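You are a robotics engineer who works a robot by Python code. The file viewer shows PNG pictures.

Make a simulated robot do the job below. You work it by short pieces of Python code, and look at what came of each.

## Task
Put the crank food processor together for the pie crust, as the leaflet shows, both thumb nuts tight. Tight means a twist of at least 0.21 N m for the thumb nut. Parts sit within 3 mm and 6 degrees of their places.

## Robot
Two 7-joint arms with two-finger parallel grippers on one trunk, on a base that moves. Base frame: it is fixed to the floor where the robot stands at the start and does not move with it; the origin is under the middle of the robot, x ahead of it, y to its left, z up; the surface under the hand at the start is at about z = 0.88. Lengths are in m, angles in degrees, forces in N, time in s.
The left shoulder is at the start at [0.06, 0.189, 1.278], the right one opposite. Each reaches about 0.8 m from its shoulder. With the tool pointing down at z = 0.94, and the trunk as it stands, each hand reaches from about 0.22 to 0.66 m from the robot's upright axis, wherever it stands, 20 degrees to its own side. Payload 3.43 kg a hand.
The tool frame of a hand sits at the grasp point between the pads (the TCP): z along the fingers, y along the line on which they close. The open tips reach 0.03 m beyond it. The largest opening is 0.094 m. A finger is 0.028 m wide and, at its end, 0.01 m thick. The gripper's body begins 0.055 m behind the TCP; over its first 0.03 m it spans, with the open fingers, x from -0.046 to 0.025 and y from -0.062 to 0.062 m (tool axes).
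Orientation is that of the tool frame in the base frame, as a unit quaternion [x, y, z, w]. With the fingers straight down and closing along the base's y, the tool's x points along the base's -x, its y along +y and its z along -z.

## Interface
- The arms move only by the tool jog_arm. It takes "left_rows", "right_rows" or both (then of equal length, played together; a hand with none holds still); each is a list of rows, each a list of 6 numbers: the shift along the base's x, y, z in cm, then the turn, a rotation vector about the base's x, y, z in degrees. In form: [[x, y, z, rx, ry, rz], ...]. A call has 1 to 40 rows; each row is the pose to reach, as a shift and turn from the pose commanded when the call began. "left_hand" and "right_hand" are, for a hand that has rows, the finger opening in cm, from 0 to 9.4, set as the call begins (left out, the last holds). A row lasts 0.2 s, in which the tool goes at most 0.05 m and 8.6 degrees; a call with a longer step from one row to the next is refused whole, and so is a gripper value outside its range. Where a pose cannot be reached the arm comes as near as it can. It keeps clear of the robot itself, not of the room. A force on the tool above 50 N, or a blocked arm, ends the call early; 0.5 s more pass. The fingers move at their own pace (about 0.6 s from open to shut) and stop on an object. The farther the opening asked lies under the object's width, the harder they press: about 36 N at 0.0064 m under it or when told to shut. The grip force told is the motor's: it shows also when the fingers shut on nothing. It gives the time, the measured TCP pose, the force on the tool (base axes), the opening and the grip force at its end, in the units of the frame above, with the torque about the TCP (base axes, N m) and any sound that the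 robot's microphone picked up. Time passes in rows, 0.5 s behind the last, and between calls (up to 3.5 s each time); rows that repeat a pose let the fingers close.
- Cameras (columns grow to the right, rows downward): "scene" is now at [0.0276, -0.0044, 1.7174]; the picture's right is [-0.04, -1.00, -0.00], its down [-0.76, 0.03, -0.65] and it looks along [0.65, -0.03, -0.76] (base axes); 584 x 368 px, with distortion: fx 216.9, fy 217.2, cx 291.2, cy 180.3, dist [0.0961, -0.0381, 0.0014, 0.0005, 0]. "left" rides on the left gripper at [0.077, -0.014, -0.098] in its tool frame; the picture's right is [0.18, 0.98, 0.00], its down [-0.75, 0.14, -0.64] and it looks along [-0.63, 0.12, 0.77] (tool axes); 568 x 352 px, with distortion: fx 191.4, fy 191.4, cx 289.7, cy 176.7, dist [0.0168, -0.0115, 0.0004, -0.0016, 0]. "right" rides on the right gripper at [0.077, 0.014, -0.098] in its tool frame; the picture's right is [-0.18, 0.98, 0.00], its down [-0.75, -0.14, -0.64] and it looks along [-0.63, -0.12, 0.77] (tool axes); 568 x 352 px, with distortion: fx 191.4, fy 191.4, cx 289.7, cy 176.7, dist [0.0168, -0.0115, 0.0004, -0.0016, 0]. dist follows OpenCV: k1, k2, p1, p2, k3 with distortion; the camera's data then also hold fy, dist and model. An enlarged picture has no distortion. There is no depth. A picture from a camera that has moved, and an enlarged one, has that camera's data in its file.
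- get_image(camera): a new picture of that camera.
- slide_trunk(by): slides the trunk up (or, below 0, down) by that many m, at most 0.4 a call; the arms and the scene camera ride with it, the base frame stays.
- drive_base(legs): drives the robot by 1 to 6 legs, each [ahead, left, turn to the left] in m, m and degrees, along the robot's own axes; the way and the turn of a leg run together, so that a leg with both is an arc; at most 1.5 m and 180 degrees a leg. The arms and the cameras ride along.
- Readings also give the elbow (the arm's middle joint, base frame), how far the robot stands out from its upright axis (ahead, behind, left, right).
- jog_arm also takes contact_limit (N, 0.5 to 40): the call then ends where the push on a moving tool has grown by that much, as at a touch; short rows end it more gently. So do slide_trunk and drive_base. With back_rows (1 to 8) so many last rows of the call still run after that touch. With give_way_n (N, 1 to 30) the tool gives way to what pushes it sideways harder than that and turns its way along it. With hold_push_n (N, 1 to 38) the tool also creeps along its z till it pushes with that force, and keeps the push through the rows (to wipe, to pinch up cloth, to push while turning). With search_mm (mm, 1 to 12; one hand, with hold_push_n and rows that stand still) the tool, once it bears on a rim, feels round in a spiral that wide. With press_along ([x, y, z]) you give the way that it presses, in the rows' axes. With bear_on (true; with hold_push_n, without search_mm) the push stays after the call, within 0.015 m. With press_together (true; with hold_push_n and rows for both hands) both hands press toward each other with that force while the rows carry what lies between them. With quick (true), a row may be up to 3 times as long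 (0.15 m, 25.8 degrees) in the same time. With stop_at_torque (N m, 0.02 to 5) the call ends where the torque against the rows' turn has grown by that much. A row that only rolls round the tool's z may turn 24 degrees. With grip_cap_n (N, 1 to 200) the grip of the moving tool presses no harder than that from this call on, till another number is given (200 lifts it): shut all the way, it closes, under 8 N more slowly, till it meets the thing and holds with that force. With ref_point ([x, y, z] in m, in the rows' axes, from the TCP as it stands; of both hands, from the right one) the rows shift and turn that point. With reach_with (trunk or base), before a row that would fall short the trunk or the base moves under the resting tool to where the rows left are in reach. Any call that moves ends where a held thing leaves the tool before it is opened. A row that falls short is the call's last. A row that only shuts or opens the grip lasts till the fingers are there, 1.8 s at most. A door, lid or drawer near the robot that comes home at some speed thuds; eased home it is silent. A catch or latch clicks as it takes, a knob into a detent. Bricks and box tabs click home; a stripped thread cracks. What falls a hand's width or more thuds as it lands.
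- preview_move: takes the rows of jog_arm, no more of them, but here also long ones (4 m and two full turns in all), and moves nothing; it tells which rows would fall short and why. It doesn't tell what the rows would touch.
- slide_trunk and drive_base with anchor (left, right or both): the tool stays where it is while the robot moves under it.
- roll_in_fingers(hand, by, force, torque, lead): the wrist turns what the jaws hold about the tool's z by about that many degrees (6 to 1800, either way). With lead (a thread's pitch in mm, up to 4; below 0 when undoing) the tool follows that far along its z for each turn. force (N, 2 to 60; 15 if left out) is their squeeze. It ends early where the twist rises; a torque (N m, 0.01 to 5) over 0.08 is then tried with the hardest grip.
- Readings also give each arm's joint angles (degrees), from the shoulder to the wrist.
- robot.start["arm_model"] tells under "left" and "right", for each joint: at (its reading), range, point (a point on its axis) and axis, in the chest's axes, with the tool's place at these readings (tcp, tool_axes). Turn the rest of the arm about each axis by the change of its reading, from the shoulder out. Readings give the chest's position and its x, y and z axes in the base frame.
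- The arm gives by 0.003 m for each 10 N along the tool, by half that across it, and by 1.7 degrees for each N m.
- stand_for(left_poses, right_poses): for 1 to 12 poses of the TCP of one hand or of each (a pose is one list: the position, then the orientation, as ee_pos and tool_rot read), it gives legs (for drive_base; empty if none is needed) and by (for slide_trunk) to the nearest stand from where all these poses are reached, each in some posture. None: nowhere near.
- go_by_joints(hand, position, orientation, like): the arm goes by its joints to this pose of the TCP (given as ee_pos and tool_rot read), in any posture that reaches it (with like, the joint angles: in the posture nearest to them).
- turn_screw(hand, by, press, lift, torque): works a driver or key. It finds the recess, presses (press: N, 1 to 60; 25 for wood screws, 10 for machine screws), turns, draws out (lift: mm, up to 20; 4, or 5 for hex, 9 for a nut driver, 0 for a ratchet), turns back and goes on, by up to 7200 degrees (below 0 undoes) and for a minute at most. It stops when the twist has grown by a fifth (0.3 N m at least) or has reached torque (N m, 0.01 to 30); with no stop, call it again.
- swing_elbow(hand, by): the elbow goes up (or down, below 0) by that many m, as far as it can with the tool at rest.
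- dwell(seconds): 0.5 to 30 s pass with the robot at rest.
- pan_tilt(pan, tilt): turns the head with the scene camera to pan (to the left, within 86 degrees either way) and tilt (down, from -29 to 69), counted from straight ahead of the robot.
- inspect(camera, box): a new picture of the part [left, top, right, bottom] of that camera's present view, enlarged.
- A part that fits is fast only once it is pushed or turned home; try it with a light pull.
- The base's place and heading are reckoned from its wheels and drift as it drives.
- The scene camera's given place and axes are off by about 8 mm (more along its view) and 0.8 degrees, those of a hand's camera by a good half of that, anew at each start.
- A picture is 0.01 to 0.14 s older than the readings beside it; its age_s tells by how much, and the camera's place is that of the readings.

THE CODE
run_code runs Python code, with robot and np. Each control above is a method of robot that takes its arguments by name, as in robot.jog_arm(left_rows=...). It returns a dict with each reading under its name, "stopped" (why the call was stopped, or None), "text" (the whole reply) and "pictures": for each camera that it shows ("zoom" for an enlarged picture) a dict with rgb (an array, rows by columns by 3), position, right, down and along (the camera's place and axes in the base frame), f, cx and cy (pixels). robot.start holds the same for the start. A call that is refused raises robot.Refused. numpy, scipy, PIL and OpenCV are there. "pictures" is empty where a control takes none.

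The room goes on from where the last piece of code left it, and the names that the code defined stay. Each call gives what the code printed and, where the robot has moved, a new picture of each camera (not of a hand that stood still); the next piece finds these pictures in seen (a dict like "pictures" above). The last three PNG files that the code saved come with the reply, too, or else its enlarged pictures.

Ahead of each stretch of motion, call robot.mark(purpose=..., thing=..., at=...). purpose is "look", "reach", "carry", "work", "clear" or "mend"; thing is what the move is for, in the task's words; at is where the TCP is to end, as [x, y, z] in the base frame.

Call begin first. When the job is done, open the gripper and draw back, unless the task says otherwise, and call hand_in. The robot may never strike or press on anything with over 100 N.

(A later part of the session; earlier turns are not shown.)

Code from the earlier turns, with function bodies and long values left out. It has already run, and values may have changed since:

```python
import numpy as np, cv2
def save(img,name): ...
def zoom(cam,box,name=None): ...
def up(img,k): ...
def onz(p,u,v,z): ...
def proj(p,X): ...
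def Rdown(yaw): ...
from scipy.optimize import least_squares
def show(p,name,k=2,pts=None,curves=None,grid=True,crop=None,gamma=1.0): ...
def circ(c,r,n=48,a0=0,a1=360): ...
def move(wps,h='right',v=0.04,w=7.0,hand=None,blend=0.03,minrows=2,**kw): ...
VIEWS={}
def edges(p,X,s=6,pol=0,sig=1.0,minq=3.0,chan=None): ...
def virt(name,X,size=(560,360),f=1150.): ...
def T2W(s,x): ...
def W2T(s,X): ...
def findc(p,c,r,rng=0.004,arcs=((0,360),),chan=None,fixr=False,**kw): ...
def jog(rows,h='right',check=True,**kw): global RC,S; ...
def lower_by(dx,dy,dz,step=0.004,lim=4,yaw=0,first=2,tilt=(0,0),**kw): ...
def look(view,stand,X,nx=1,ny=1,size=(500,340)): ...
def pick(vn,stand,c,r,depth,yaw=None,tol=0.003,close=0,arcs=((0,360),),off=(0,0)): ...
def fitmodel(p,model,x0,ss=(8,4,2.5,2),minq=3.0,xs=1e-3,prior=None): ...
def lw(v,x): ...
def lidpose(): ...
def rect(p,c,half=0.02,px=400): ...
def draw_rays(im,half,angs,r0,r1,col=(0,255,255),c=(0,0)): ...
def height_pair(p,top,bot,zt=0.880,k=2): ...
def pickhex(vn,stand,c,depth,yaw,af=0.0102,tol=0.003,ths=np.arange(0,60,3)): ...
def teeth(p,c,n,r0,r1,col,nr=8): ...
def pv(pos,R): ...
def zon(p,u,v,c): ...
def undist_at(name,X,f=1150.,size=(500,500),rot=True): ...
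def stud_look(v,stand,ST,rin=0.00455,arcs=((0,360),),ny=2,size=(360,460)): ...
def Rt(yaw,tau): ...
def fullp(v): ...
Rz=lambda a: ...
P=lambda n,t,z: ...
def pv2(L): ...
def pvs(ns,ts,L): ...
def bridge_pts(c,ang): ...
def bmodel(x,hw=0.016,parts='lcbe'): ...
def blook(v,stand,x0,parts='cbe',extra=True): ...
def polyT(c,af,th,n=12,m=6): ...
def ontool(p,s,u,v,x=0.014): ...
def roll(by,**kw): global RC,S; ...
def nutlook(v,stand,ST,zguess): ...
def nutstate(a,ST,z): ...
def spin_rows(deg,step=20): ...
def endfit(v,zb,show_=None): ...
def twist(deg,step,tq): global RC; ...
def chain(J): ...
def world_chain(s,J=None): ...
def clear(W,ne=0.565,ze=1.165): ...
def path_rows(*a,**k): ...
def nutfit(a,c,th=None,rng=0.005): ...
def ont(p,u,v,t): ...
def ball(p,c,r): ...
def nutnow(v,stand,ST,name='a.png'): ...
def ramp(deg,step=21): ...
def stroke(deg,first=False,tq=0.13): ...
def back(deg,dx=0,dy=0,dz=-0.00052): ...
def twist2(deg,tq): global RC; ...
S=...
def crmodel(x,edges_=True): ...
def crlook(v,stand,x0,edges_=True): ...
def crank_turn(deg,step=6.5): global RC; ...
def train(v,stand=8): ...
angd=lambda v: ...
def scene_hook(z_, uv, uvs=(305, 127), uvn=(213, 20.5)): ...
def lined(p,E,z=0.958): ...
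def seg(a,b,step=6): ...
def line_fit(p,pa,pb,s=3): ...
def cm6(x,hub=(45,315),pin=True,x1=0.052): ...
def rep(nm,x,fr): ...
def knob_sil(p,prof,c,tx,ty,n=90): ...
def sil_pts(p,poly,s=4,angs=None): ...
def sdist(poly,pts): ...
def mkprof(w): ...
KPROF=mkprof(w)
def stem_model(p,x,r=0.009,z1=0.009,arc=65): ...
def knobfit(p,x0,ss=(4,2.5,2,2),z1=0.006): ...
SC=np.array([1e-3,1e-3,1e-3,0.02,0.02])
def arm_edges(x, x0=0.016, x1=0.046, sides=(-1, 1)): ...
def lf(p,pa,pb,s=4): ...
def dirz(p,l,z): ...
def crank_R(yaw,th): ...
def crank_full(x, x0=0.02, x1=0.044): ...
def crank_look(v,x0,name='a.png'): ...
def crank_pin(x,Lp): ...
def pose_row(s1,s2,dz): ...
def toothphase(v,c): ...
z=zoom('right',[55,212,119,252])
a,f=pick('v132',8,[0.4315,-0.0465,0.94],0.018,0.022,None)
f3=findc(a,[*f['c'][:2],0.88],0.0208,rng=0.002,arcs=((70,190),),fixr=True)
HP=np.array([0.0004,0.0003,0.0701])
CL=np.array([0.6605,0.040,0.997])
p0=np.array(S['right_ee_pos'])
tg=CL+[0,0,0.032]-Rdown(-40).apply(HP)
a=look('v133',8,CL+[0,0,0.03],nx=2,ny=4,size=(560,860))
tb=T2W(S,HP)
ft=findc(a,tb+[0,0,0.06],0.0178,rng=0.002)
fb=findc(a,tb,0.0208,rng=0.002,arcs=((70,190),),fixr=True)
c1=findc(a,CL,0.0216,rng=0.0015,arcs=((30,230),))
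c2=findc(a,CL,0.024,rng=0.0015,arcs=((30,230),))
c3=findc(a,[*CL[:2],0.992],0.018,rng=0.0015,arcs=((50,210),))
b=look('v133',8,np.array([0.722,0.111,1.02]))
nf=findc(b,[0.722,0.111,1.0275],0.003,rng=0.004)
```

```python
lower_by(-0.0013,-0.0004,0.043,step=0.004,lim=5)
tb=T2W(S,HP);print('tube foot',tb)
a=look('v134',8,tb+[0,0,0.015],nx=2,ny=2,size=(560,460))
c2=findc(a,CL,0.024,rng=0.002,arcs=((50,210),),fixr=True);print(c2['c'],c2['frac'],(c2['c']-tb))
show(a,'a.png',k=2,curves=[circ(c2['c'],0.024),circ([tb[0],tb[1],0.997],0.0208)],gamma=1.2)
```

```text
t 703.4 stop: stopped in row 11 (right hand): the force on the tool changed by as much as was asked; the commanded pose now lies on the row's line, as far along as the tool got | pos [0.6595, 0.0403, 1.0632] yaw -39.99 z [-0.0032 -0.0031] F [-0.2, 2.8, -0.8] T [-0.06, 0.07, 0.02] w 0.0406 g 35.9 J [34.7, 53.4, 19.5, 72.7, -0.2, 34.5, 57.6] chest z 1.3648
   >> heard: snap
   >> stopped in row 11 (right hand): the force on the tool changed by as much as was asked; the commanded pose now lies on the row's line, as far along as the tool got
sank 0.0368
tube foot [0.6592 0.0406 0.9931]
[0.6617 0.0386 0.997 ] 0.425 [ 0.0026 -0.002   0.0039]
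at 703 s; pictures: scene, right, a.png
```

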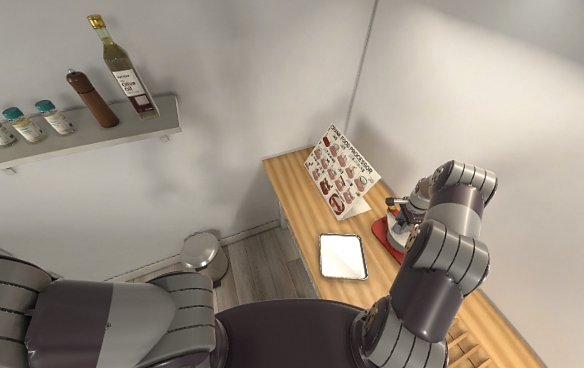

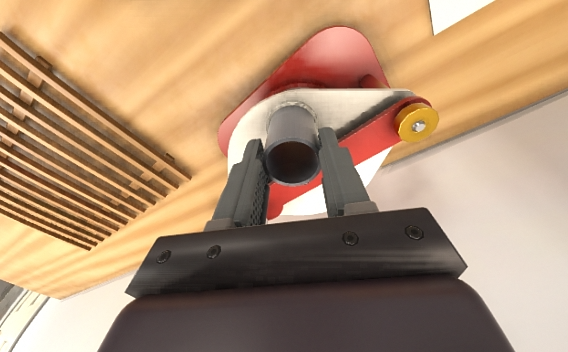

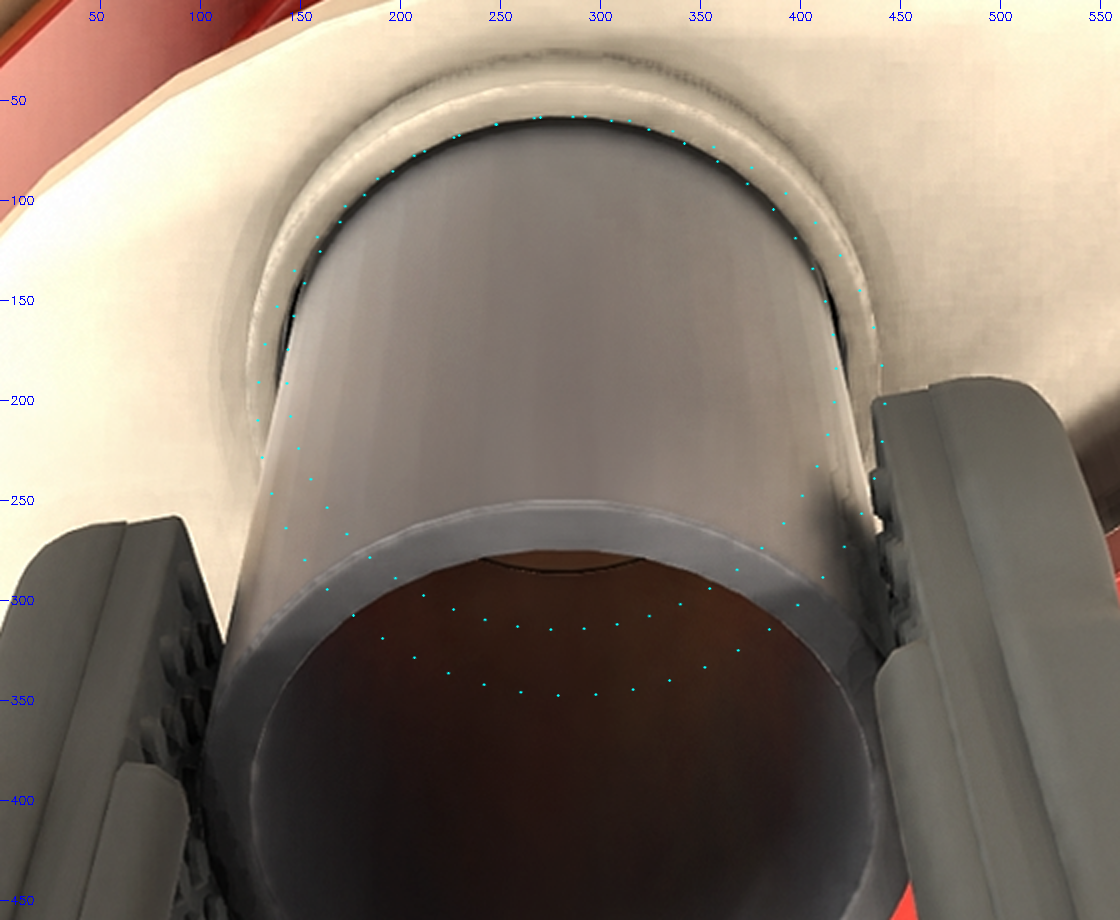

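```python
for k,V in VIEWS.items():
    t=V['S'].get('text','')
    h=[l for l in t.split('\n') if 'heard' in l.lower()]
    if h: print(k,V['S']['clock'],V['S']['right_ee_pos'],h)
print(S['text'][-900:])
z=zoom('scene',[301,160,337,183]);save(up(z['rgb'],2),'leafa.png')
z=zoom('scene',[312,170,348,193]);save(up(z['rgb'],2),'leafb.png')
import glob,os
print(sorted(glob.glob('*.png'),key=os.path.getmtime)[:60])
```

```text
v134 703.4 [0.6595, 0.0403, 1.0632] ['heard: snap']
33.1, -0.1, 25.1, -105.0]
left_elbow: [-0.122, 0.1466, 1.6478]
right_ee_pos: [0.6595, 0.0403, 1.0632]
right_tool_rot: [0.342, 0.94, -0.002, -0.001]
right_ft_force: [-0.2, 2.8, -0.8]
right_wrist_torque: [-0.06, 0.07, 0.02]
right_width: 0.0406
right_gripper_force: 35.9
right_joint angles: [34.7, 53.4, 19.5, 72.7, -0.2, 34.5, 57.6]
right_elbow: [0.4864, -0.0148, 1.4722]
right joints allow a turn about the tool's z of: [110.0, -230.0]
trunk travel left (down, up): [-0.937, 0.053]
robot x, y, heading: [0.0252, -0.0355, 51.9]
stands out: [0.503, 0.248, 0.43, 0.51]
chest position: [0.0262, -0.0302, 1.3648]
chest axes: [[0.6155, 0.7881, -0.0008], [-0.7881, 0.6155, 0.0003], [0.0007, 0.0005, 1.0]]
head pan, tilt: [-2.3, 49.7]
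heard: snap
stopped in row 11 (right hand): the force on the tool changed by as much as was asked; the commanded pose now lies on the row's line, as far along as the tool got
['c.png', 'b.png', 'scene.png', 'right.png', 'capfit.png', 'capheld.png', 'caphex.png', 'left.png', 'capon.png', 'tube.png', 'leaf.png', 'knob.png', 'knobpin.png', 'crankv.png', 'crankv0.png', 'c105.png', 'c106.png', 'c115.png', 'f124.png', 'f125.png', 'v105.png', 'v106.png', 'knobon.png', 'sc.png', 'kt.png', 'capv.png', 'arms.png', 'g.png', 'sg.png', 'teeth.png', 'spare.png', 'a.png', 'leafa.png', 'leafb.png']
at 703 s; pictures: leafa.png, leafb.png
```

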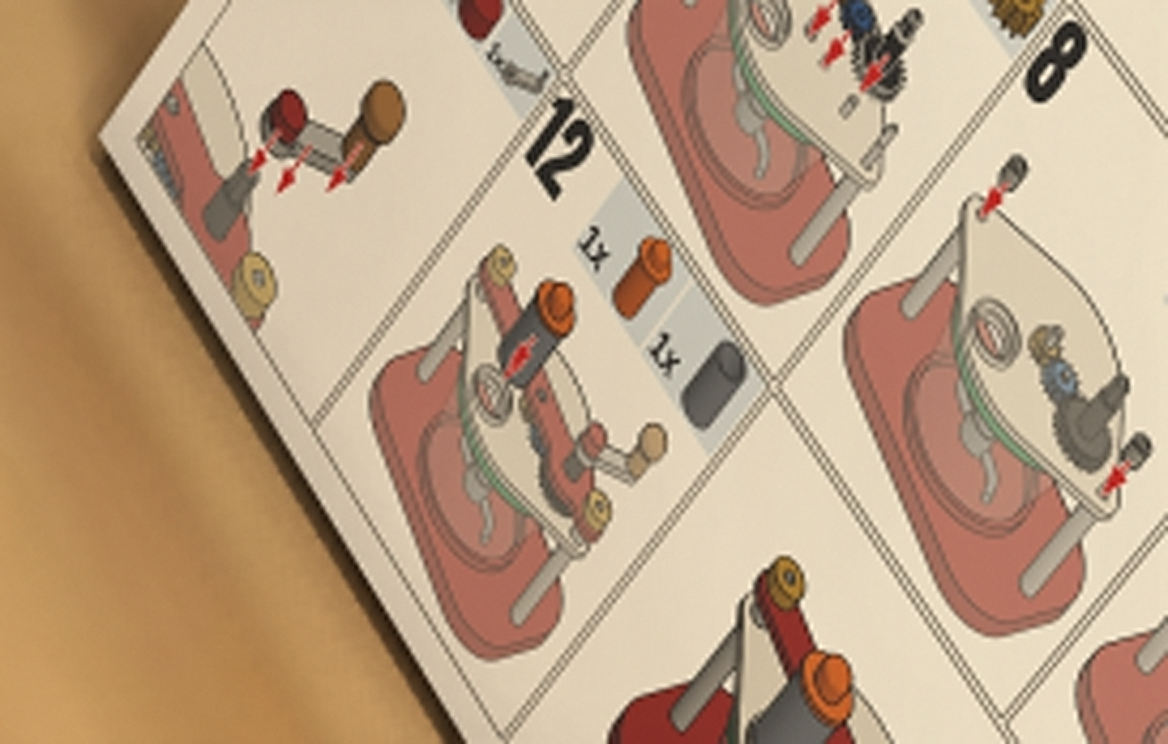

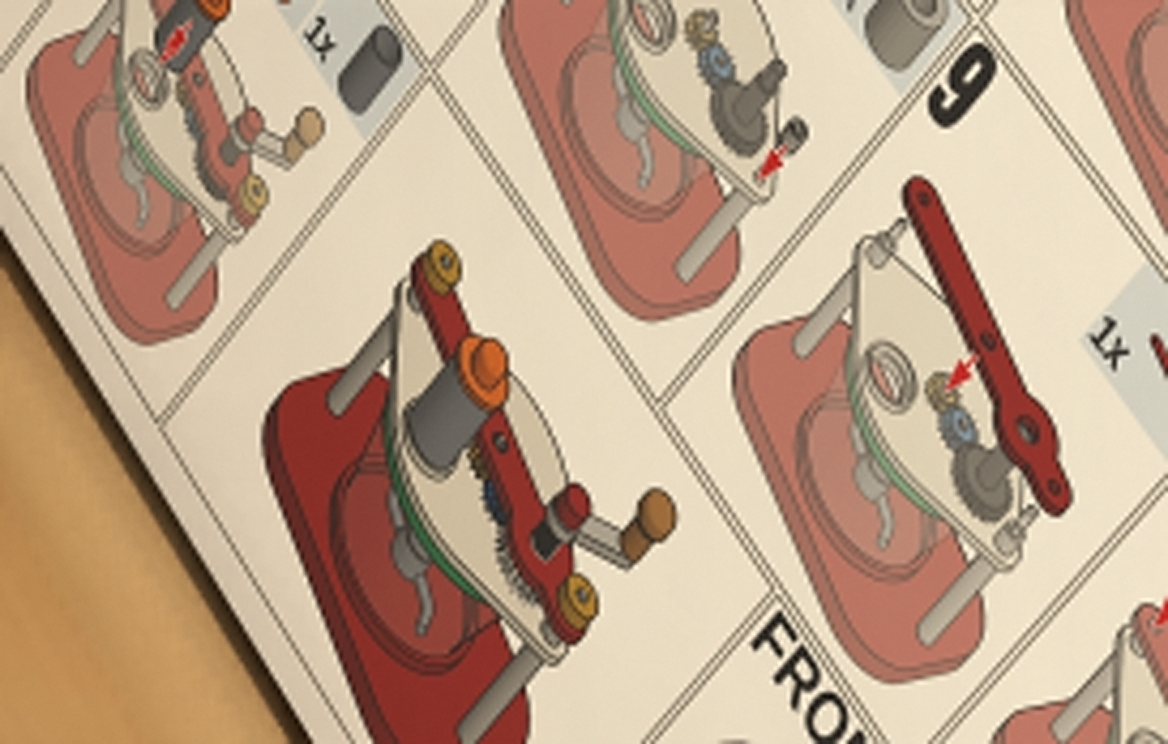

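```python
p0=np.array(S['right_ee_pos'])
robot.mark(purpose='clear',thing='feed tube',at=[float(p0[0]),float(p0[1]),1.100])
jog([[0]*6]+path_rows('right',[([p0[0],p0[1],1.100],None)],v=0.03),right_hand=5.6)
a=look('v135',8,CL+[0,0,0.03],nx=2,ny=3,size=(520,600))
ft=findc(a,[CL[0],CL[1],1.052],0.0178,rng=0.003);c1=findc(a,CL,0.024,rng=0.002,arcs=((50,210),));print('tube top',ft['c'],ft['r'],ft['frac'],'collar',c1['c'],c1['r'],c1['frac'])
show(a,'t.png',k=1.5,curves=[circ(ft['c'],ft['r']),circ(c1['c'],c1['r'])],gamma=1.2);TT=ft['c']
robot.mark(purpose='reach',thing='cap',at=[0.689,-0.0535,1.082])
move([([0.680,-0.025,1.102],None),([0.689,-0.0535,1.098],None),([0.689,-0.0535,1.090],None)],v=0.025,blend=0.008,hand=0)
a=look('v136',8,np.array([0.689,-0.0535,1.045]),nx=2,ny=2,size=(520,460))
ct=findc(a,[0.690,-0.054,1.050],0.011,rng=0.003,arcs=((40,220),));print('cap',ct['c'],ct['r'],ct['frac'],W2T(S,ct['c']))
show(a,'a.png',k=1.8,curves=[circ(ct['c'],ct['r'])])
```

```text
t 704.6 stop: None | pos [0.6596, 0.0406, 1.0993] yaw -40.13 z [-0.0014 -0.0038] F [-0.8, 0.5, -0.1] T [-0.01, 0.0, 0.0] w 0.0556 g 0.0 J [34.6, 48.6, 18.7, 75.1, -0.3, 37.6, 57.6] chest z 1.3642
tube top [0.6599 0.0401 1.052 ] 0.018067814296851156 0.9555555555555556 collar [0.6618 0.0386 0.997 ] 0.023873506762213132 0.425
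t 706.9 stop: None | pos [0.689, -0.054, 1.0916] yaw -39.99 z [-0.0032 -0.0031] F [-0.4, 0.3, -0.1] T [0.0, -0.03, 0.02] w 0.0 g 27.7 J [46.5, 51.4, 18.1, 72.1, -0.3, 38.7, 45.8] chest z 1.3648
cap [ 0.6891 -0.0539  1.05  ] 0.010834590853569562 0.6888888888888889 [-0.0001  0.0003  0.0416]
at 707 s; pictures: scene, right, t.png, a.png
```

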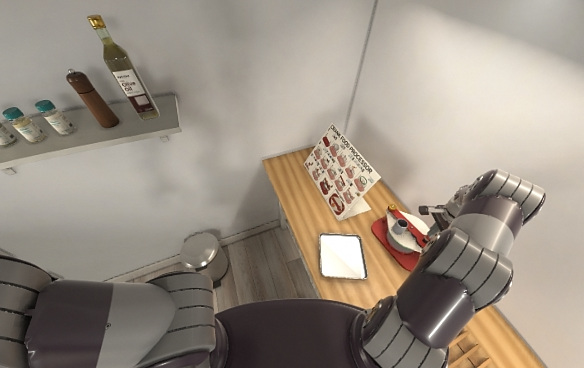

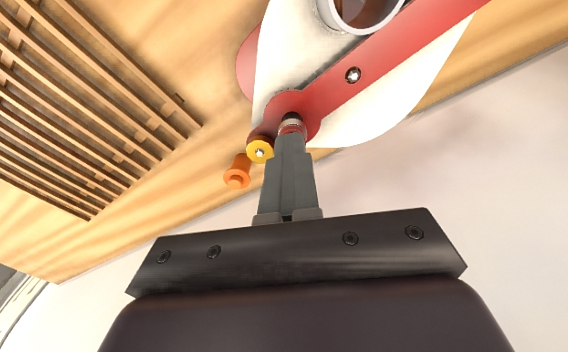

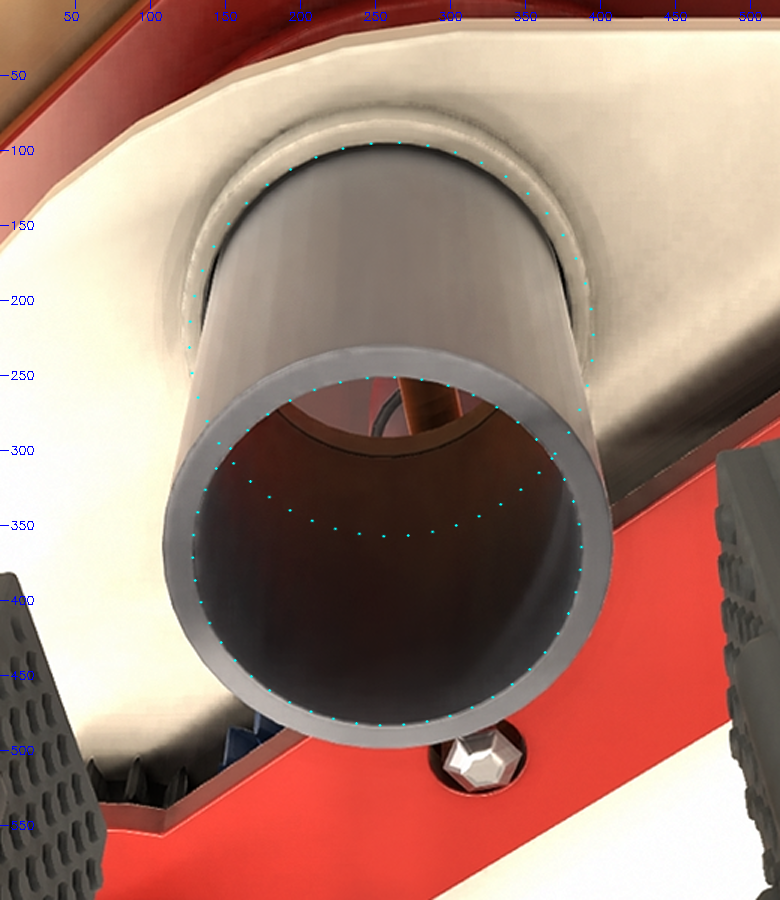

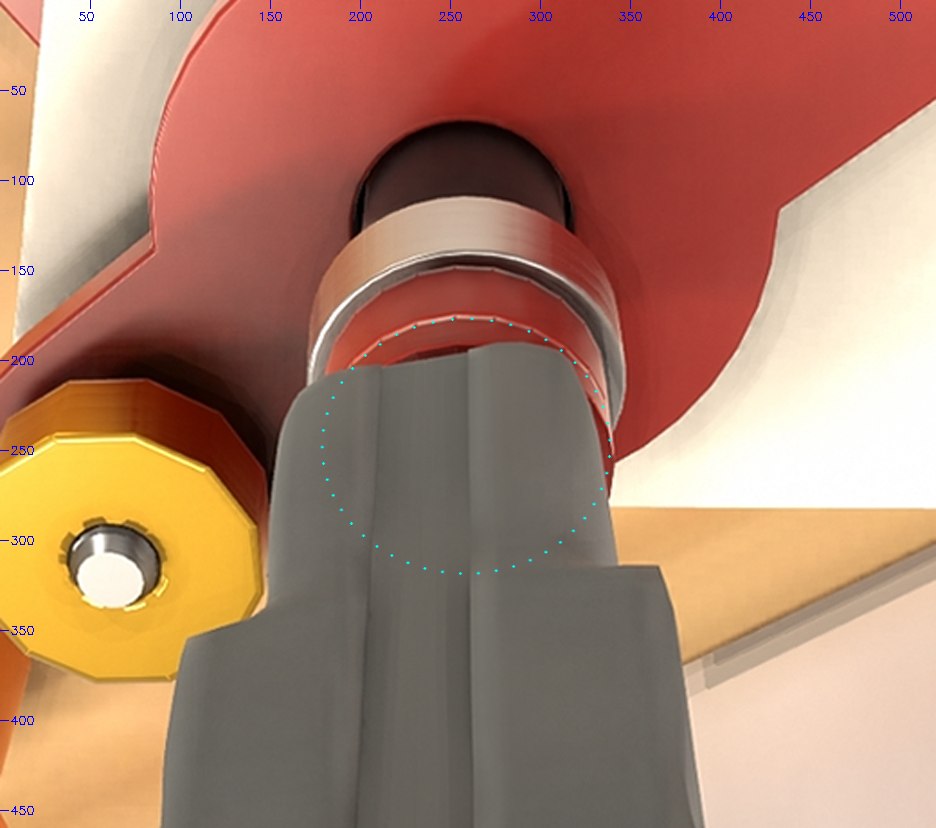

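```python
robot.mark(purpose='work',thing='cap',at=[0.6893,-0.054,1.080])
lower_by(0.0004,0.0,0.015,step=0.003,lim=4)
jog([[0]*6]*7,check=False,hold_push_n=20)
a=look('v137',8,np.array([0.689,-0.0535,1.040]),nx=2,ny=2,size=(520,460));show(a,'a.png',k=1.8)
z=zoom('scene',[408,222,448,250]);save(up(z['rgb'],2),'sc.png')
```

```text
t 708.2 stop: stopped in row 4 (right hand): the force on the tool changed by as much as was asked; the commanded pose now lies on the row's line, as far along as the tool got | pos [0.69, -0.054, 1.0866] yaw -39.99 z [-0.0051 -0.0024] F [-0.5, -0.6, 1.7] T [0.02, 0.03, 0.02] w 0.0 g 28.2 J [46.5, 52.4, 18.0, 71.3, -0.3, 38.5, 45.7] chest z 1.3648
   >> stopped in row 4 (right hand): the force on the tool changed by as much as was asked; the commanded pose now lies on the row's line, as far along as the tool got
sank 0.005
t 709.7 stop: None | pos [0.6894, -0.0543, 1.0857] yaw -39.99 z [ 0.0038 -0.0014] F [-2.7, 1.6, 20.0] T [0.03, 0.07, 0.0] w 0.0 g 28.0 J [46.5, 52.8, 18.1, 71.0, -0.2, 38.1, 45.6] chest z 1.3646
   >> heard: snap
at 710 s; pictures: scene, right, left, a.png, sc.png
```

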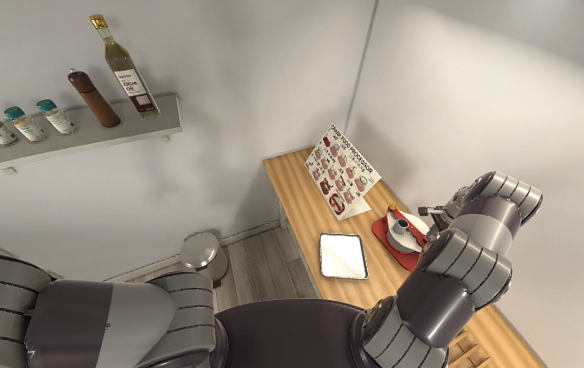

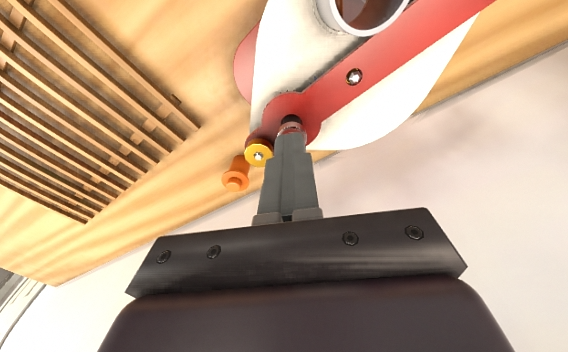

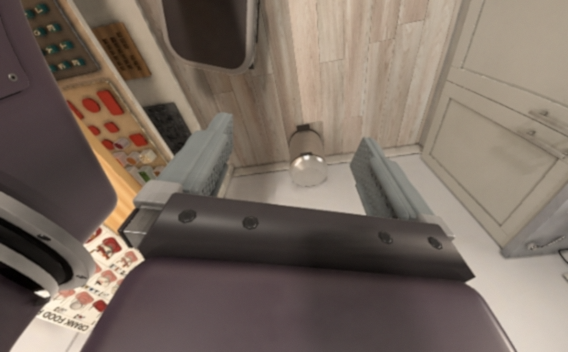

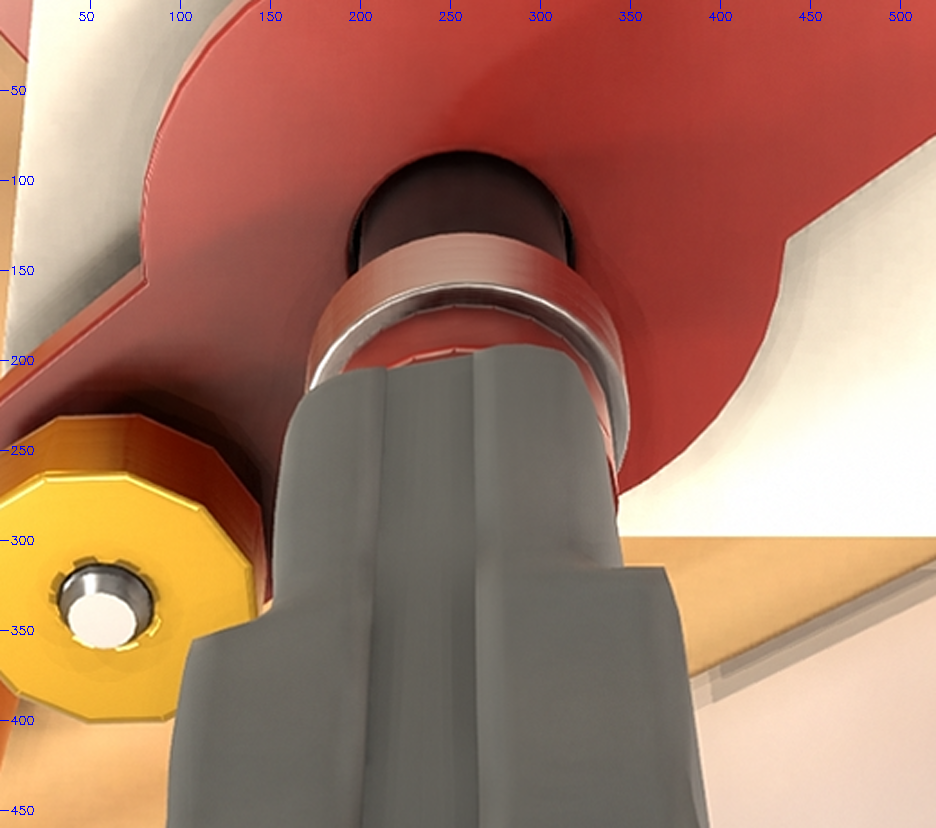

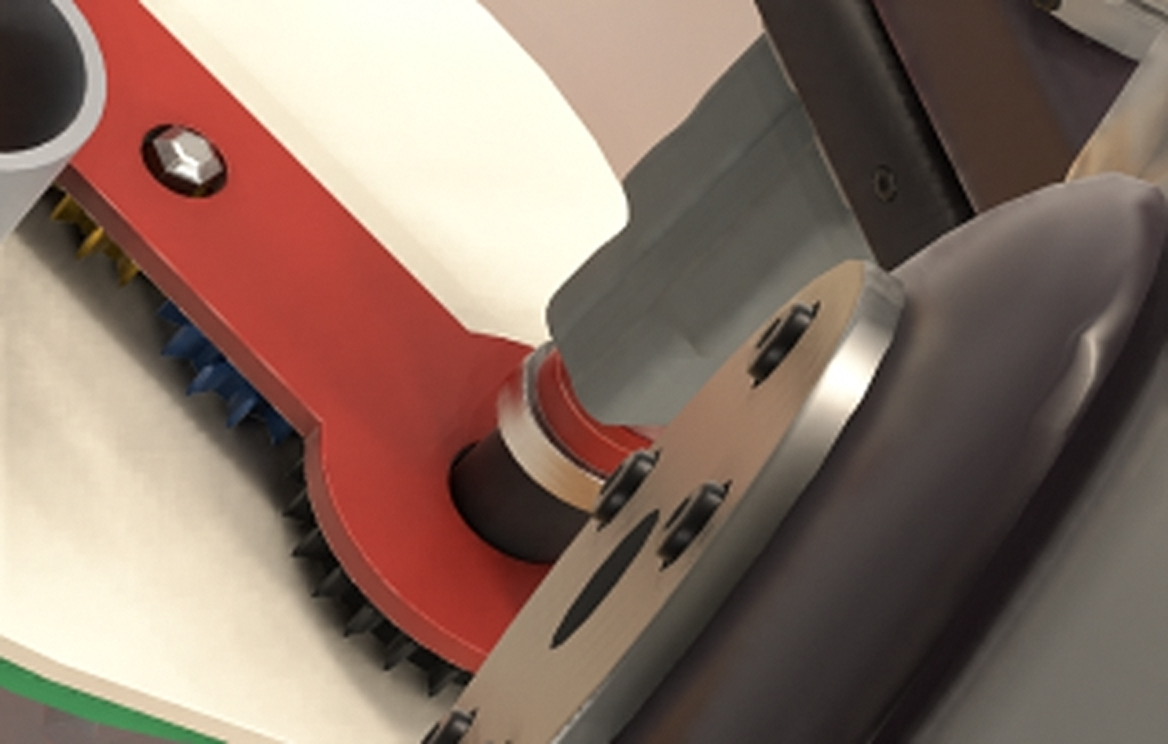

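```python
q=fullp('v126');im=show(q,None,k=4,crop=(230,0,400,170),curves=[circ([0.7304,-0.0899,0.886],0.004,16),circ([0.7304,-0.0899,0.886],0.013,24)],gamma=1.2);save(im,'foot.png')
robot.mark(purpose='reach',thing='knob',at=[0.7304,-0.0899,1.108])
p0=np.array(S['right_ee_pos'])
move([([p0[0],p0[1],1.120],None),([0.7304,-0.0899,1.120],Rdown(-40))],v=0.025,blend=0.012)
a=look('v138',8,np.array([0.712,-0.074,1.04]),nx=2,ny=4,size=(520,820))
x,fr=fitmodel(a,crank_full,np.r_[0.689,-0.0537,1.040,np.radians(-41.2),np.radians(2)],ss=(10,6,3,2),minq=2.0,xs=np.array([1e-3]*3+[1e-2]*2),prior=lambda x:[(x[2]-1.040)*3e3]);print(x[:3],np.degrees(x[3:]),fr)
kf=x[:3]+crank_R(*x[3:]).apply([0.056,0,0]);print('knob foot',kf,W2T(S,kf))
show(a,'a.png',k=1.4,curves=[crank_full(x)[0]])
z=zoom('scene',[408,222,448,250]);save(up(z['rgb'],2),'sc.png')
```

```text
t 711.5 stop: None | pos [0.7312, -0.0896, 1.1088] yaw -39.99 z [-0.0012  0.0026] F [0.3, 0.1, 0.3] T [-0.01, -0.02, 0.03] w 0.0 g 27.5 J [51.0, 57.9, 12.3, 61.6, 0.3, 48.1, 40.7] chest z 1.3644
[ 0.6896 -0.0539  1.0308] [-40.4869  -2.8419] 0.6774193548387096
knob foot [ 0.7322 -0.0902  1.0336] [-0.0013  0.0001  0.0752]
at 711 s; pictures: scene, right, left, foot.png, a.png, sc.png
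```

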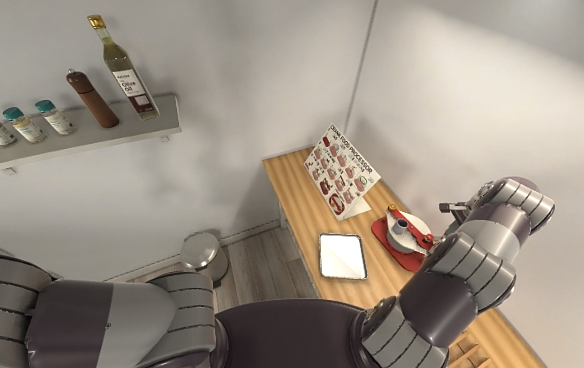

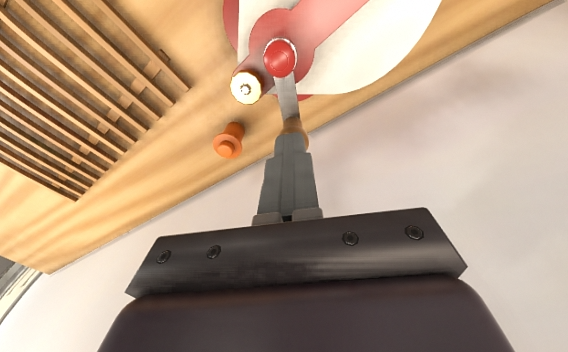

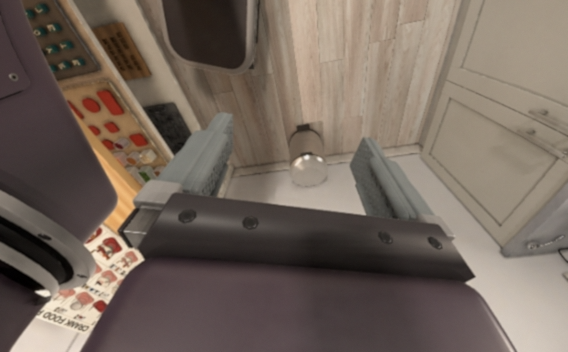

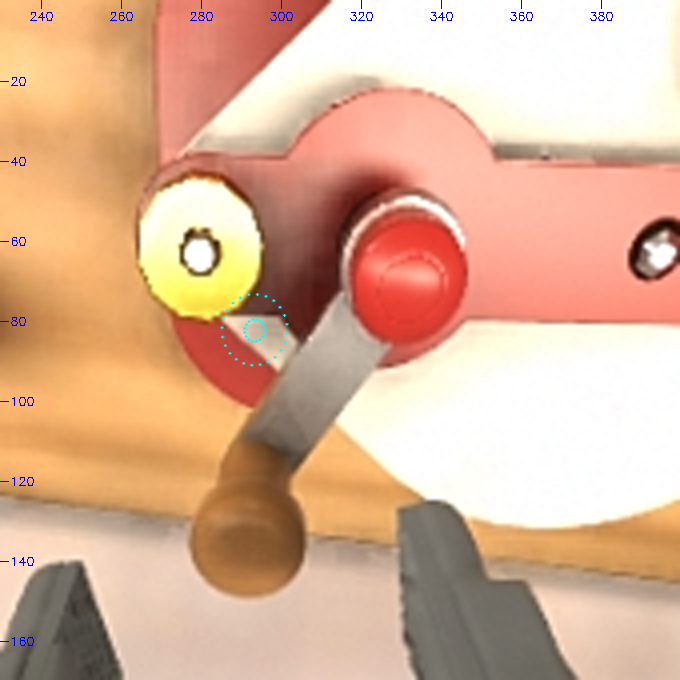

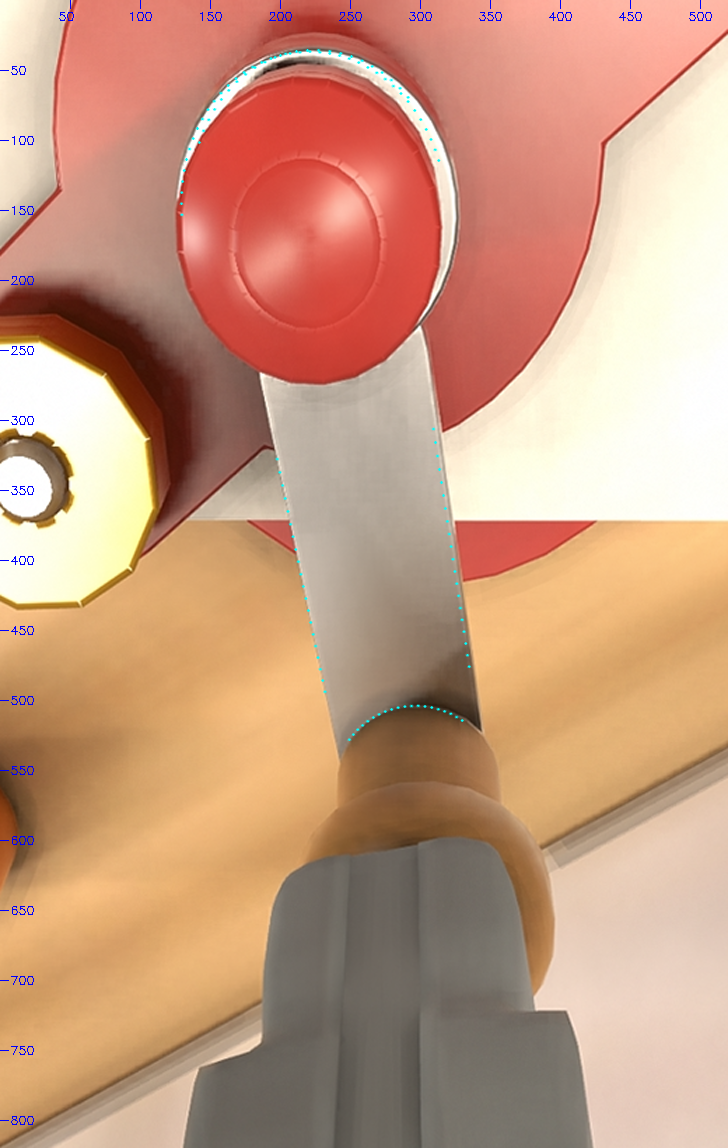

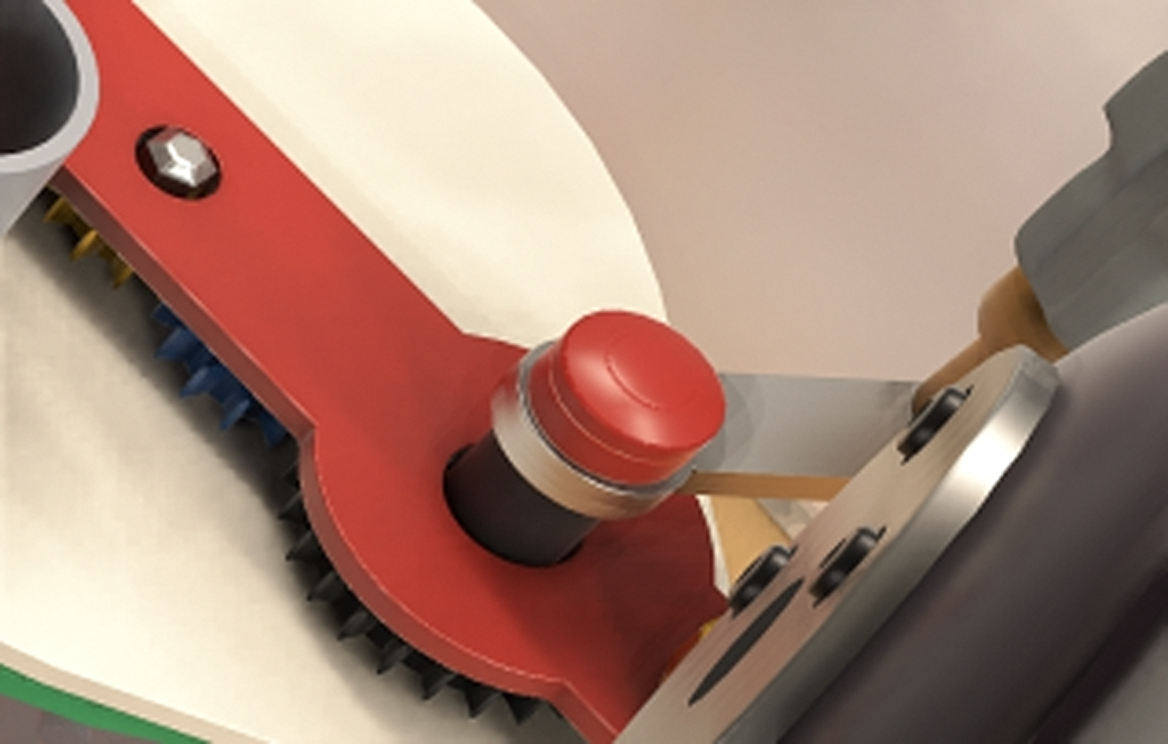

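```python
a=look('v138',8,np.array([0.690,-0.054,1.04]),nx=2,ny=2,size=(520,520))
f=findc(a,[0.690,-0.0535,1.012],0.0276,rng=0.003,arcs=((122,214),(0,35),(-25,-10)));print('bulge',f['c'],f['r'],f['frac'])
ct=findc(a,[0.690,-0.054,1.050],0.011,rng=0.003);print('cap edge',ct['c'],ct['r'],ct['frac'],ct['c']-f['c'])
cd=findc(a,ct['c']+[0,0,0.003],0.006,rng=0.0015);print('dome',cd['c'],cd['r'],cd['frac'],cd['c']-f['c'])
show(a,'a.png',k=4,crop=(140,120,400,400),curves=[circ(ct['c'],ct['r']),circ(cd['c'],cd['r']),circ([*f['c'][:2],1.039],0.0123)])
ims=[]
for v in ('v119','v136','v137'):
    q=virt(v,np.array([0.689,-0.0535,1.036]),size=(240,200));ims.append(show(q,None,k=3,grid=False));print(v,q['position'])
save(np.hstack(ims),'b.png')
k=look('v138',8,np.array([0.731,-0.090,1.048]),nx=1,ny=2,size=(300,300));show(k,'c.png',k=4)
```

```text
bulge [ 0.6894 -0.0521  1.012 ] 0.027619869086515876 0.7435897435897436
cap edge [ 0.6894 -0.0529  1.05  ] 0.011071948861517314 0.9555555555555556 [ 0.0001 -0.0008  0.038 ]
dome [ 0.6894 -0.053   1.053 ] 0.006023672379212112 0.9666666666666667 [ 0.0001 -0.0009  0.041 ]
v119 [ 0.6127 -0.0398  1.1682]
v136 [0.6391 0.0059 1.1881]
v137 [0.6388 0.0055 1.1819]
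at 711 s; pictures: a.png, c.png
```

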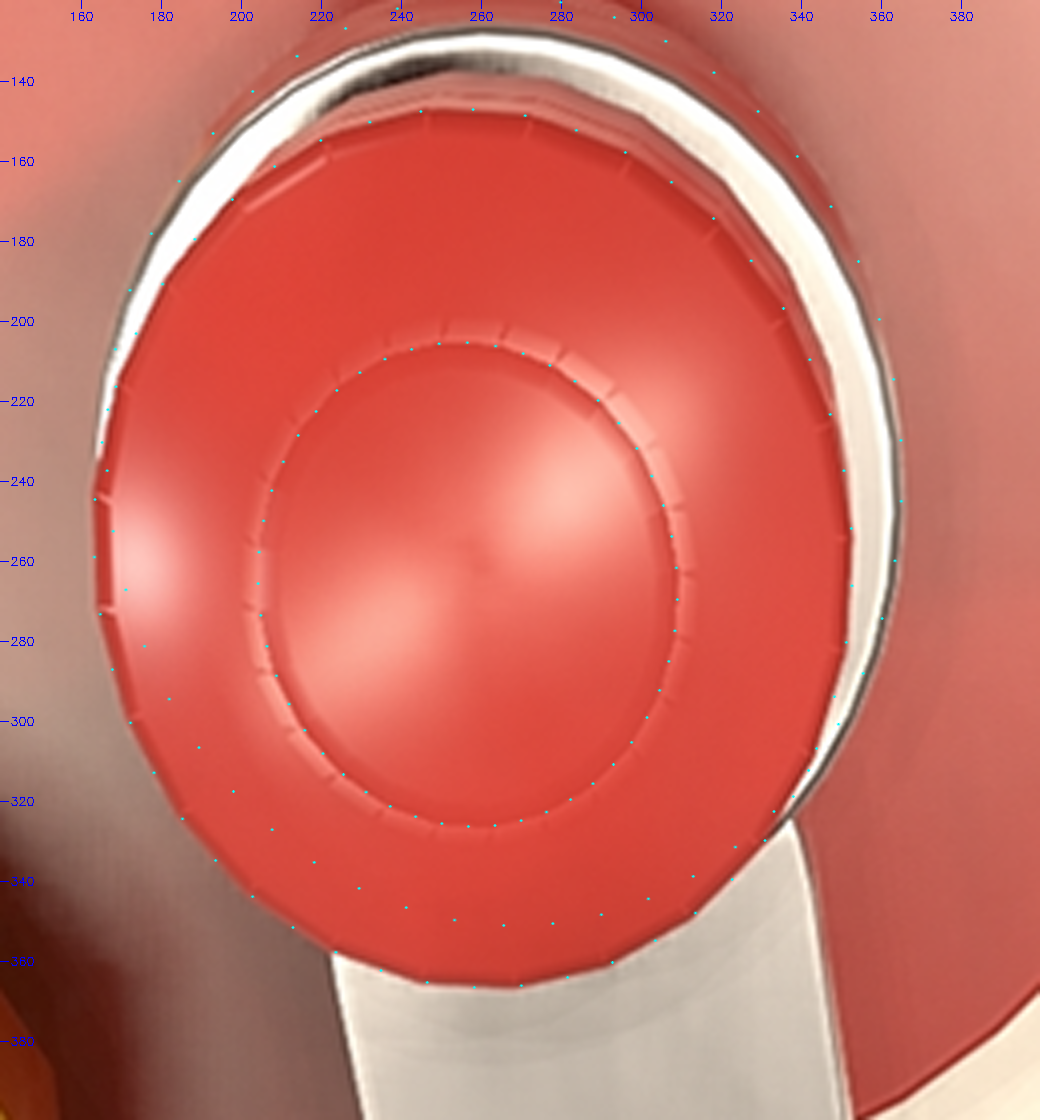

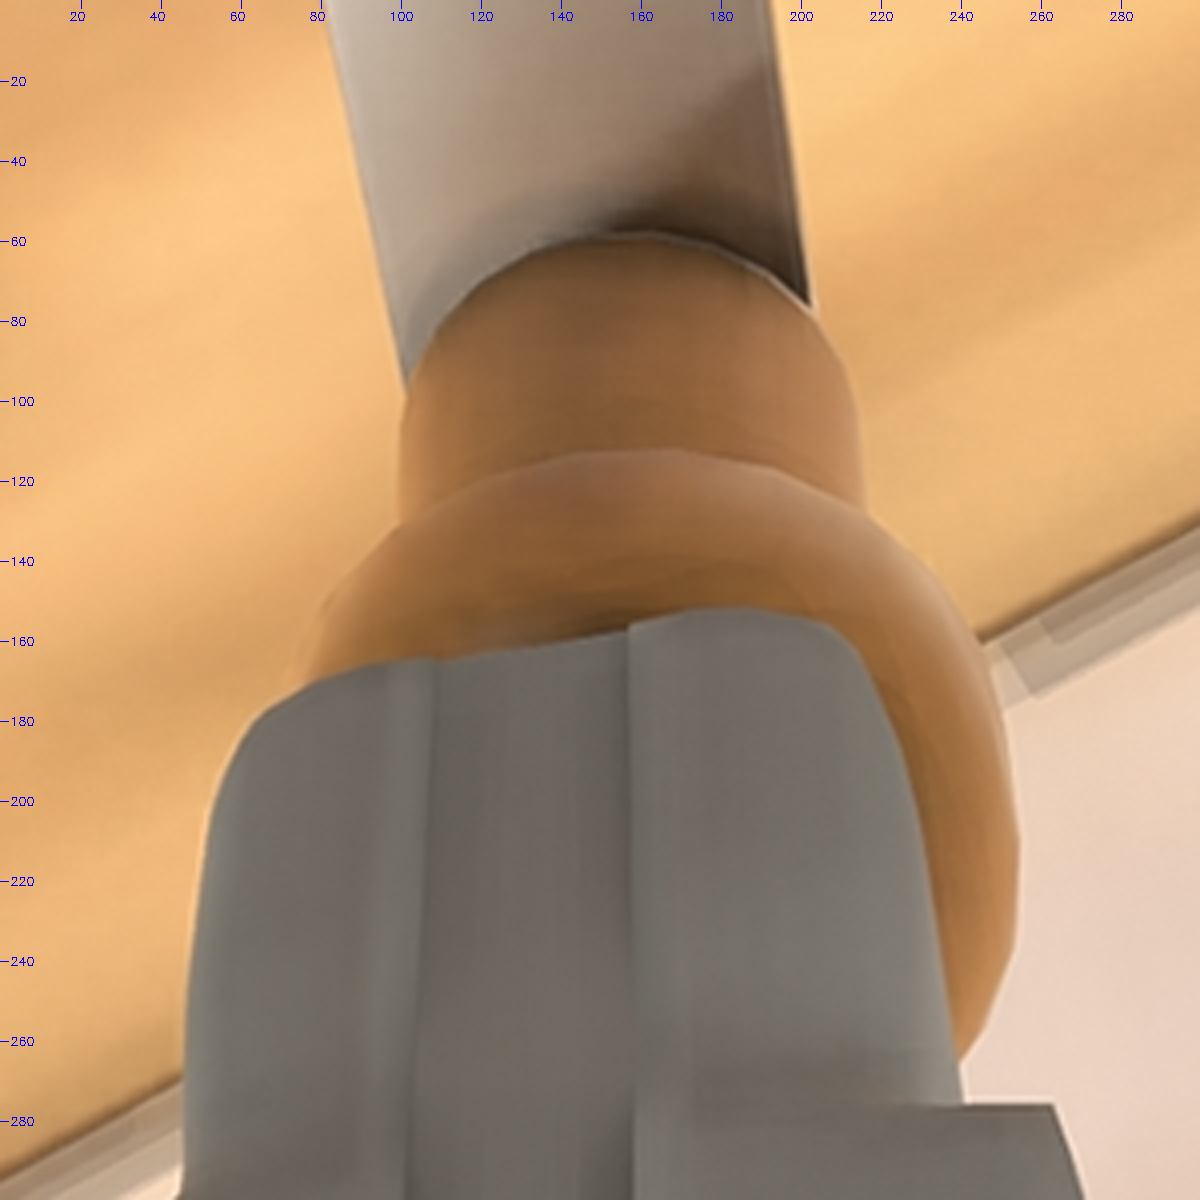

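```python
def knobfit2(p,x0,angs,ss=(6,4,2.5,2,2),z1=0.006,zfix=None):
    x=np.array(x0,float)
    for s in ss:
        e1,nr,ok,m=edges(p,stem_model(p,x,z1=z1),s,minq=2.0);e2=sil_pts(p,knob_sil(p,KPROF,x[:3],x[3],x[4]),s+1,angs)
        f=lambda d:np.r_[((proj(p,stem_model(p,x+d*SC,z1=z1)[0])-e1)*nr).sum(1)[ok],sdist(knob_sil(p,KPROF,(x+d*SC)[:3],*(x+d*SC)[3:]),e2),[] if zfix is None else [((x+d*SC)[2]-zfix)*1e4]]
        d=least_squares(lambda d:f(d-1),np.ones(5),loss='cauchy',f_scale=0.7,diff_step=0.02).x-1;r=f(d);x=x+d*SC
    return x,np.median(np.abs(r))
ang=np.arange(-140,22,5)
for th0 in (0,3,6):
    zf=1.039-0.046*np.radians(th0);c0=onz(k,157,115,zf);t0=np.radians(th0)*np.array([0.656,0.755])
    x,r=knobfit2(k,[*c0,*t0],ang,zfix=zf);print(th0,x[:3],np.degrees(x[3:]),np.degrees(np.linalg.norm(x[3:])),r)
im=show(k,None,k=4,curves=[stem_model(k,x,z1=0.006)[0]])
for u,v in knob_sil(k,KPROF,x[:3],*x[3:]): cv2.circle(im,(int((u+.5)*4),int((v+.5)*4)),1,(0,0,255),-1)
save(im,'c.png');save(np.hstack(ims),'b2.png')
```

```text
0 [ 0.7308 -0.088   1.039 ] [1.7094 0.9158] 1.9392481213924984 0.7274357288780031
3 [ 0.7313 -0.0887  1.0366] [3.1586 3.1575] 4.466157889277287 0.620438212332403
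6 [ 0.7319 -0.0894  1.0342] [3.1886 3.7484] 4.92109595920689 0.232352593585748
at 711 s; pictures: c.png
```

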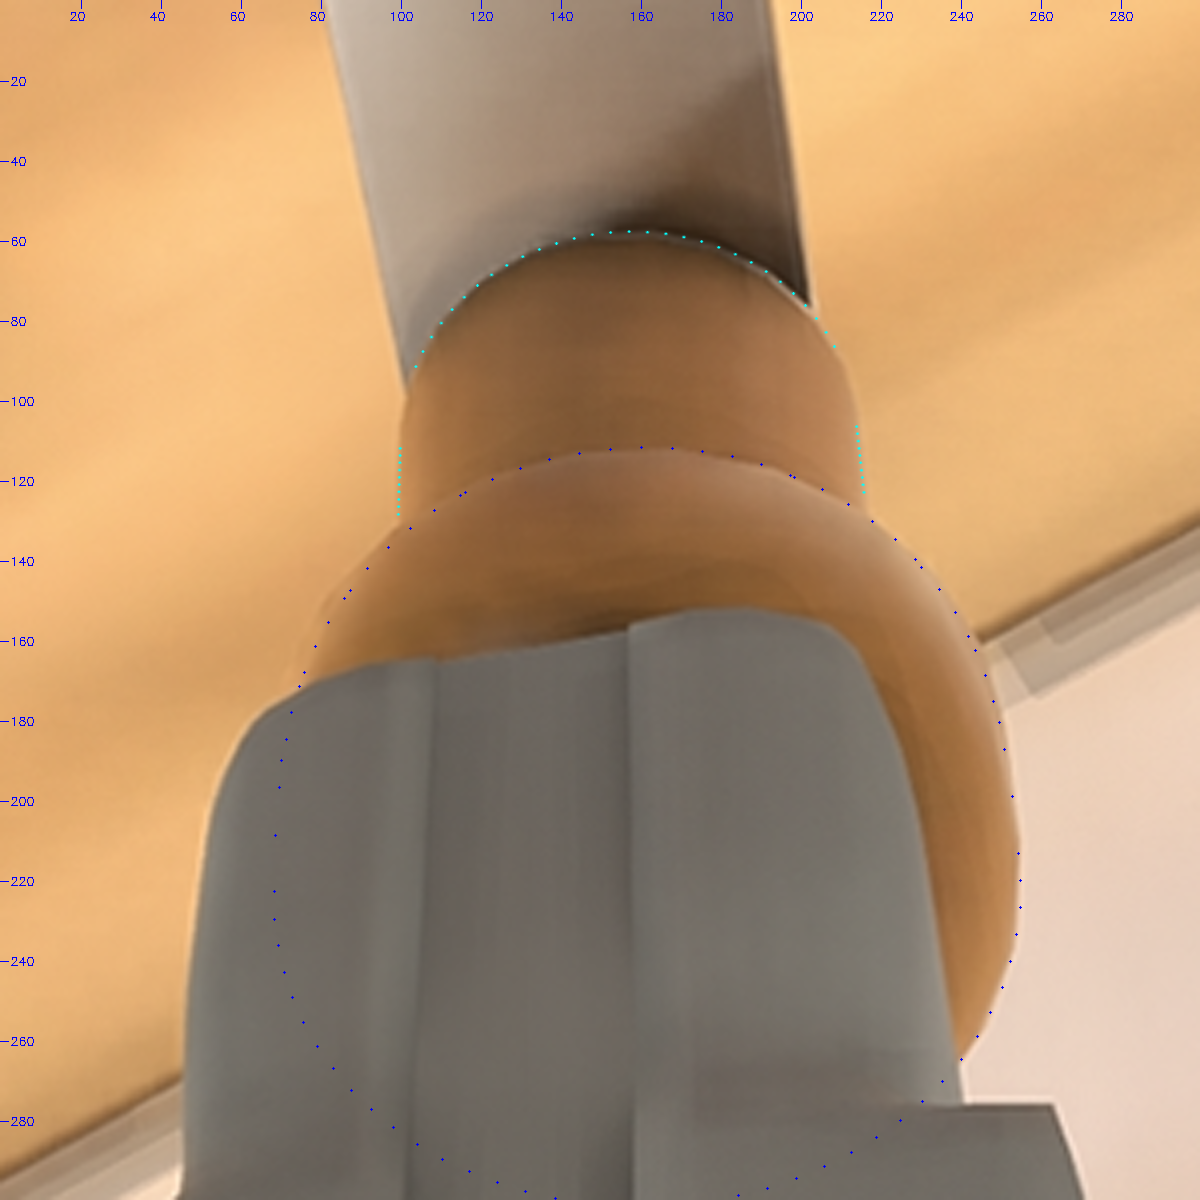

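```python
robot.mark(purpose='work',thing='knob',at=[0.7335,-0.091,1.100])
lower_by(0.0024,-0.0015,0.013,step=0.0025,lim=3)
def heard(): return [l for l in S['text'].split('\n') if 'heard' in l]
if not heard():
    jog([[0]*6]*6,check=False,hold_push_n=14)
    if not heard():
        jog([[0]*6]*6,check=False,hold_push_n=20)
a=look('v139',8,np.array([0.712,-0.074,1.04]),nx=2,ny=4,size=(520,820));show(a,'a.png',k=1.4)
z=zoom('scene',[408,222,448,250]);save(up(z['rgb'],2),'sc.png')
```

```text
t 713.0 stop: stopped in row 5 (right hand): the force on the tool changed by as much as was asked; the commanded pose now lies on the row's line, as far along as the tool got | pos [0.7349, -0.0905, 1.1016] yaw -39.99 z [-0.0031  0.0032] F [0.2, 0.5, -0.5] T [0.02, 0.02, 0.01] w 0.0 g 28.0 J [51.2, 59.2, 12.2, 60.6, 0.3, 48.0, 40.6] chest z 1.3644
   >> heard: snap, pop
   >> stopped in row 5 (right hand): the force on the tool changed by as much as was asked; the commanded pose now lies on the row's line, as far along as the tool got
sank 0.0072
at 713 s; pictures: scene, right, a.png, sc.png
```

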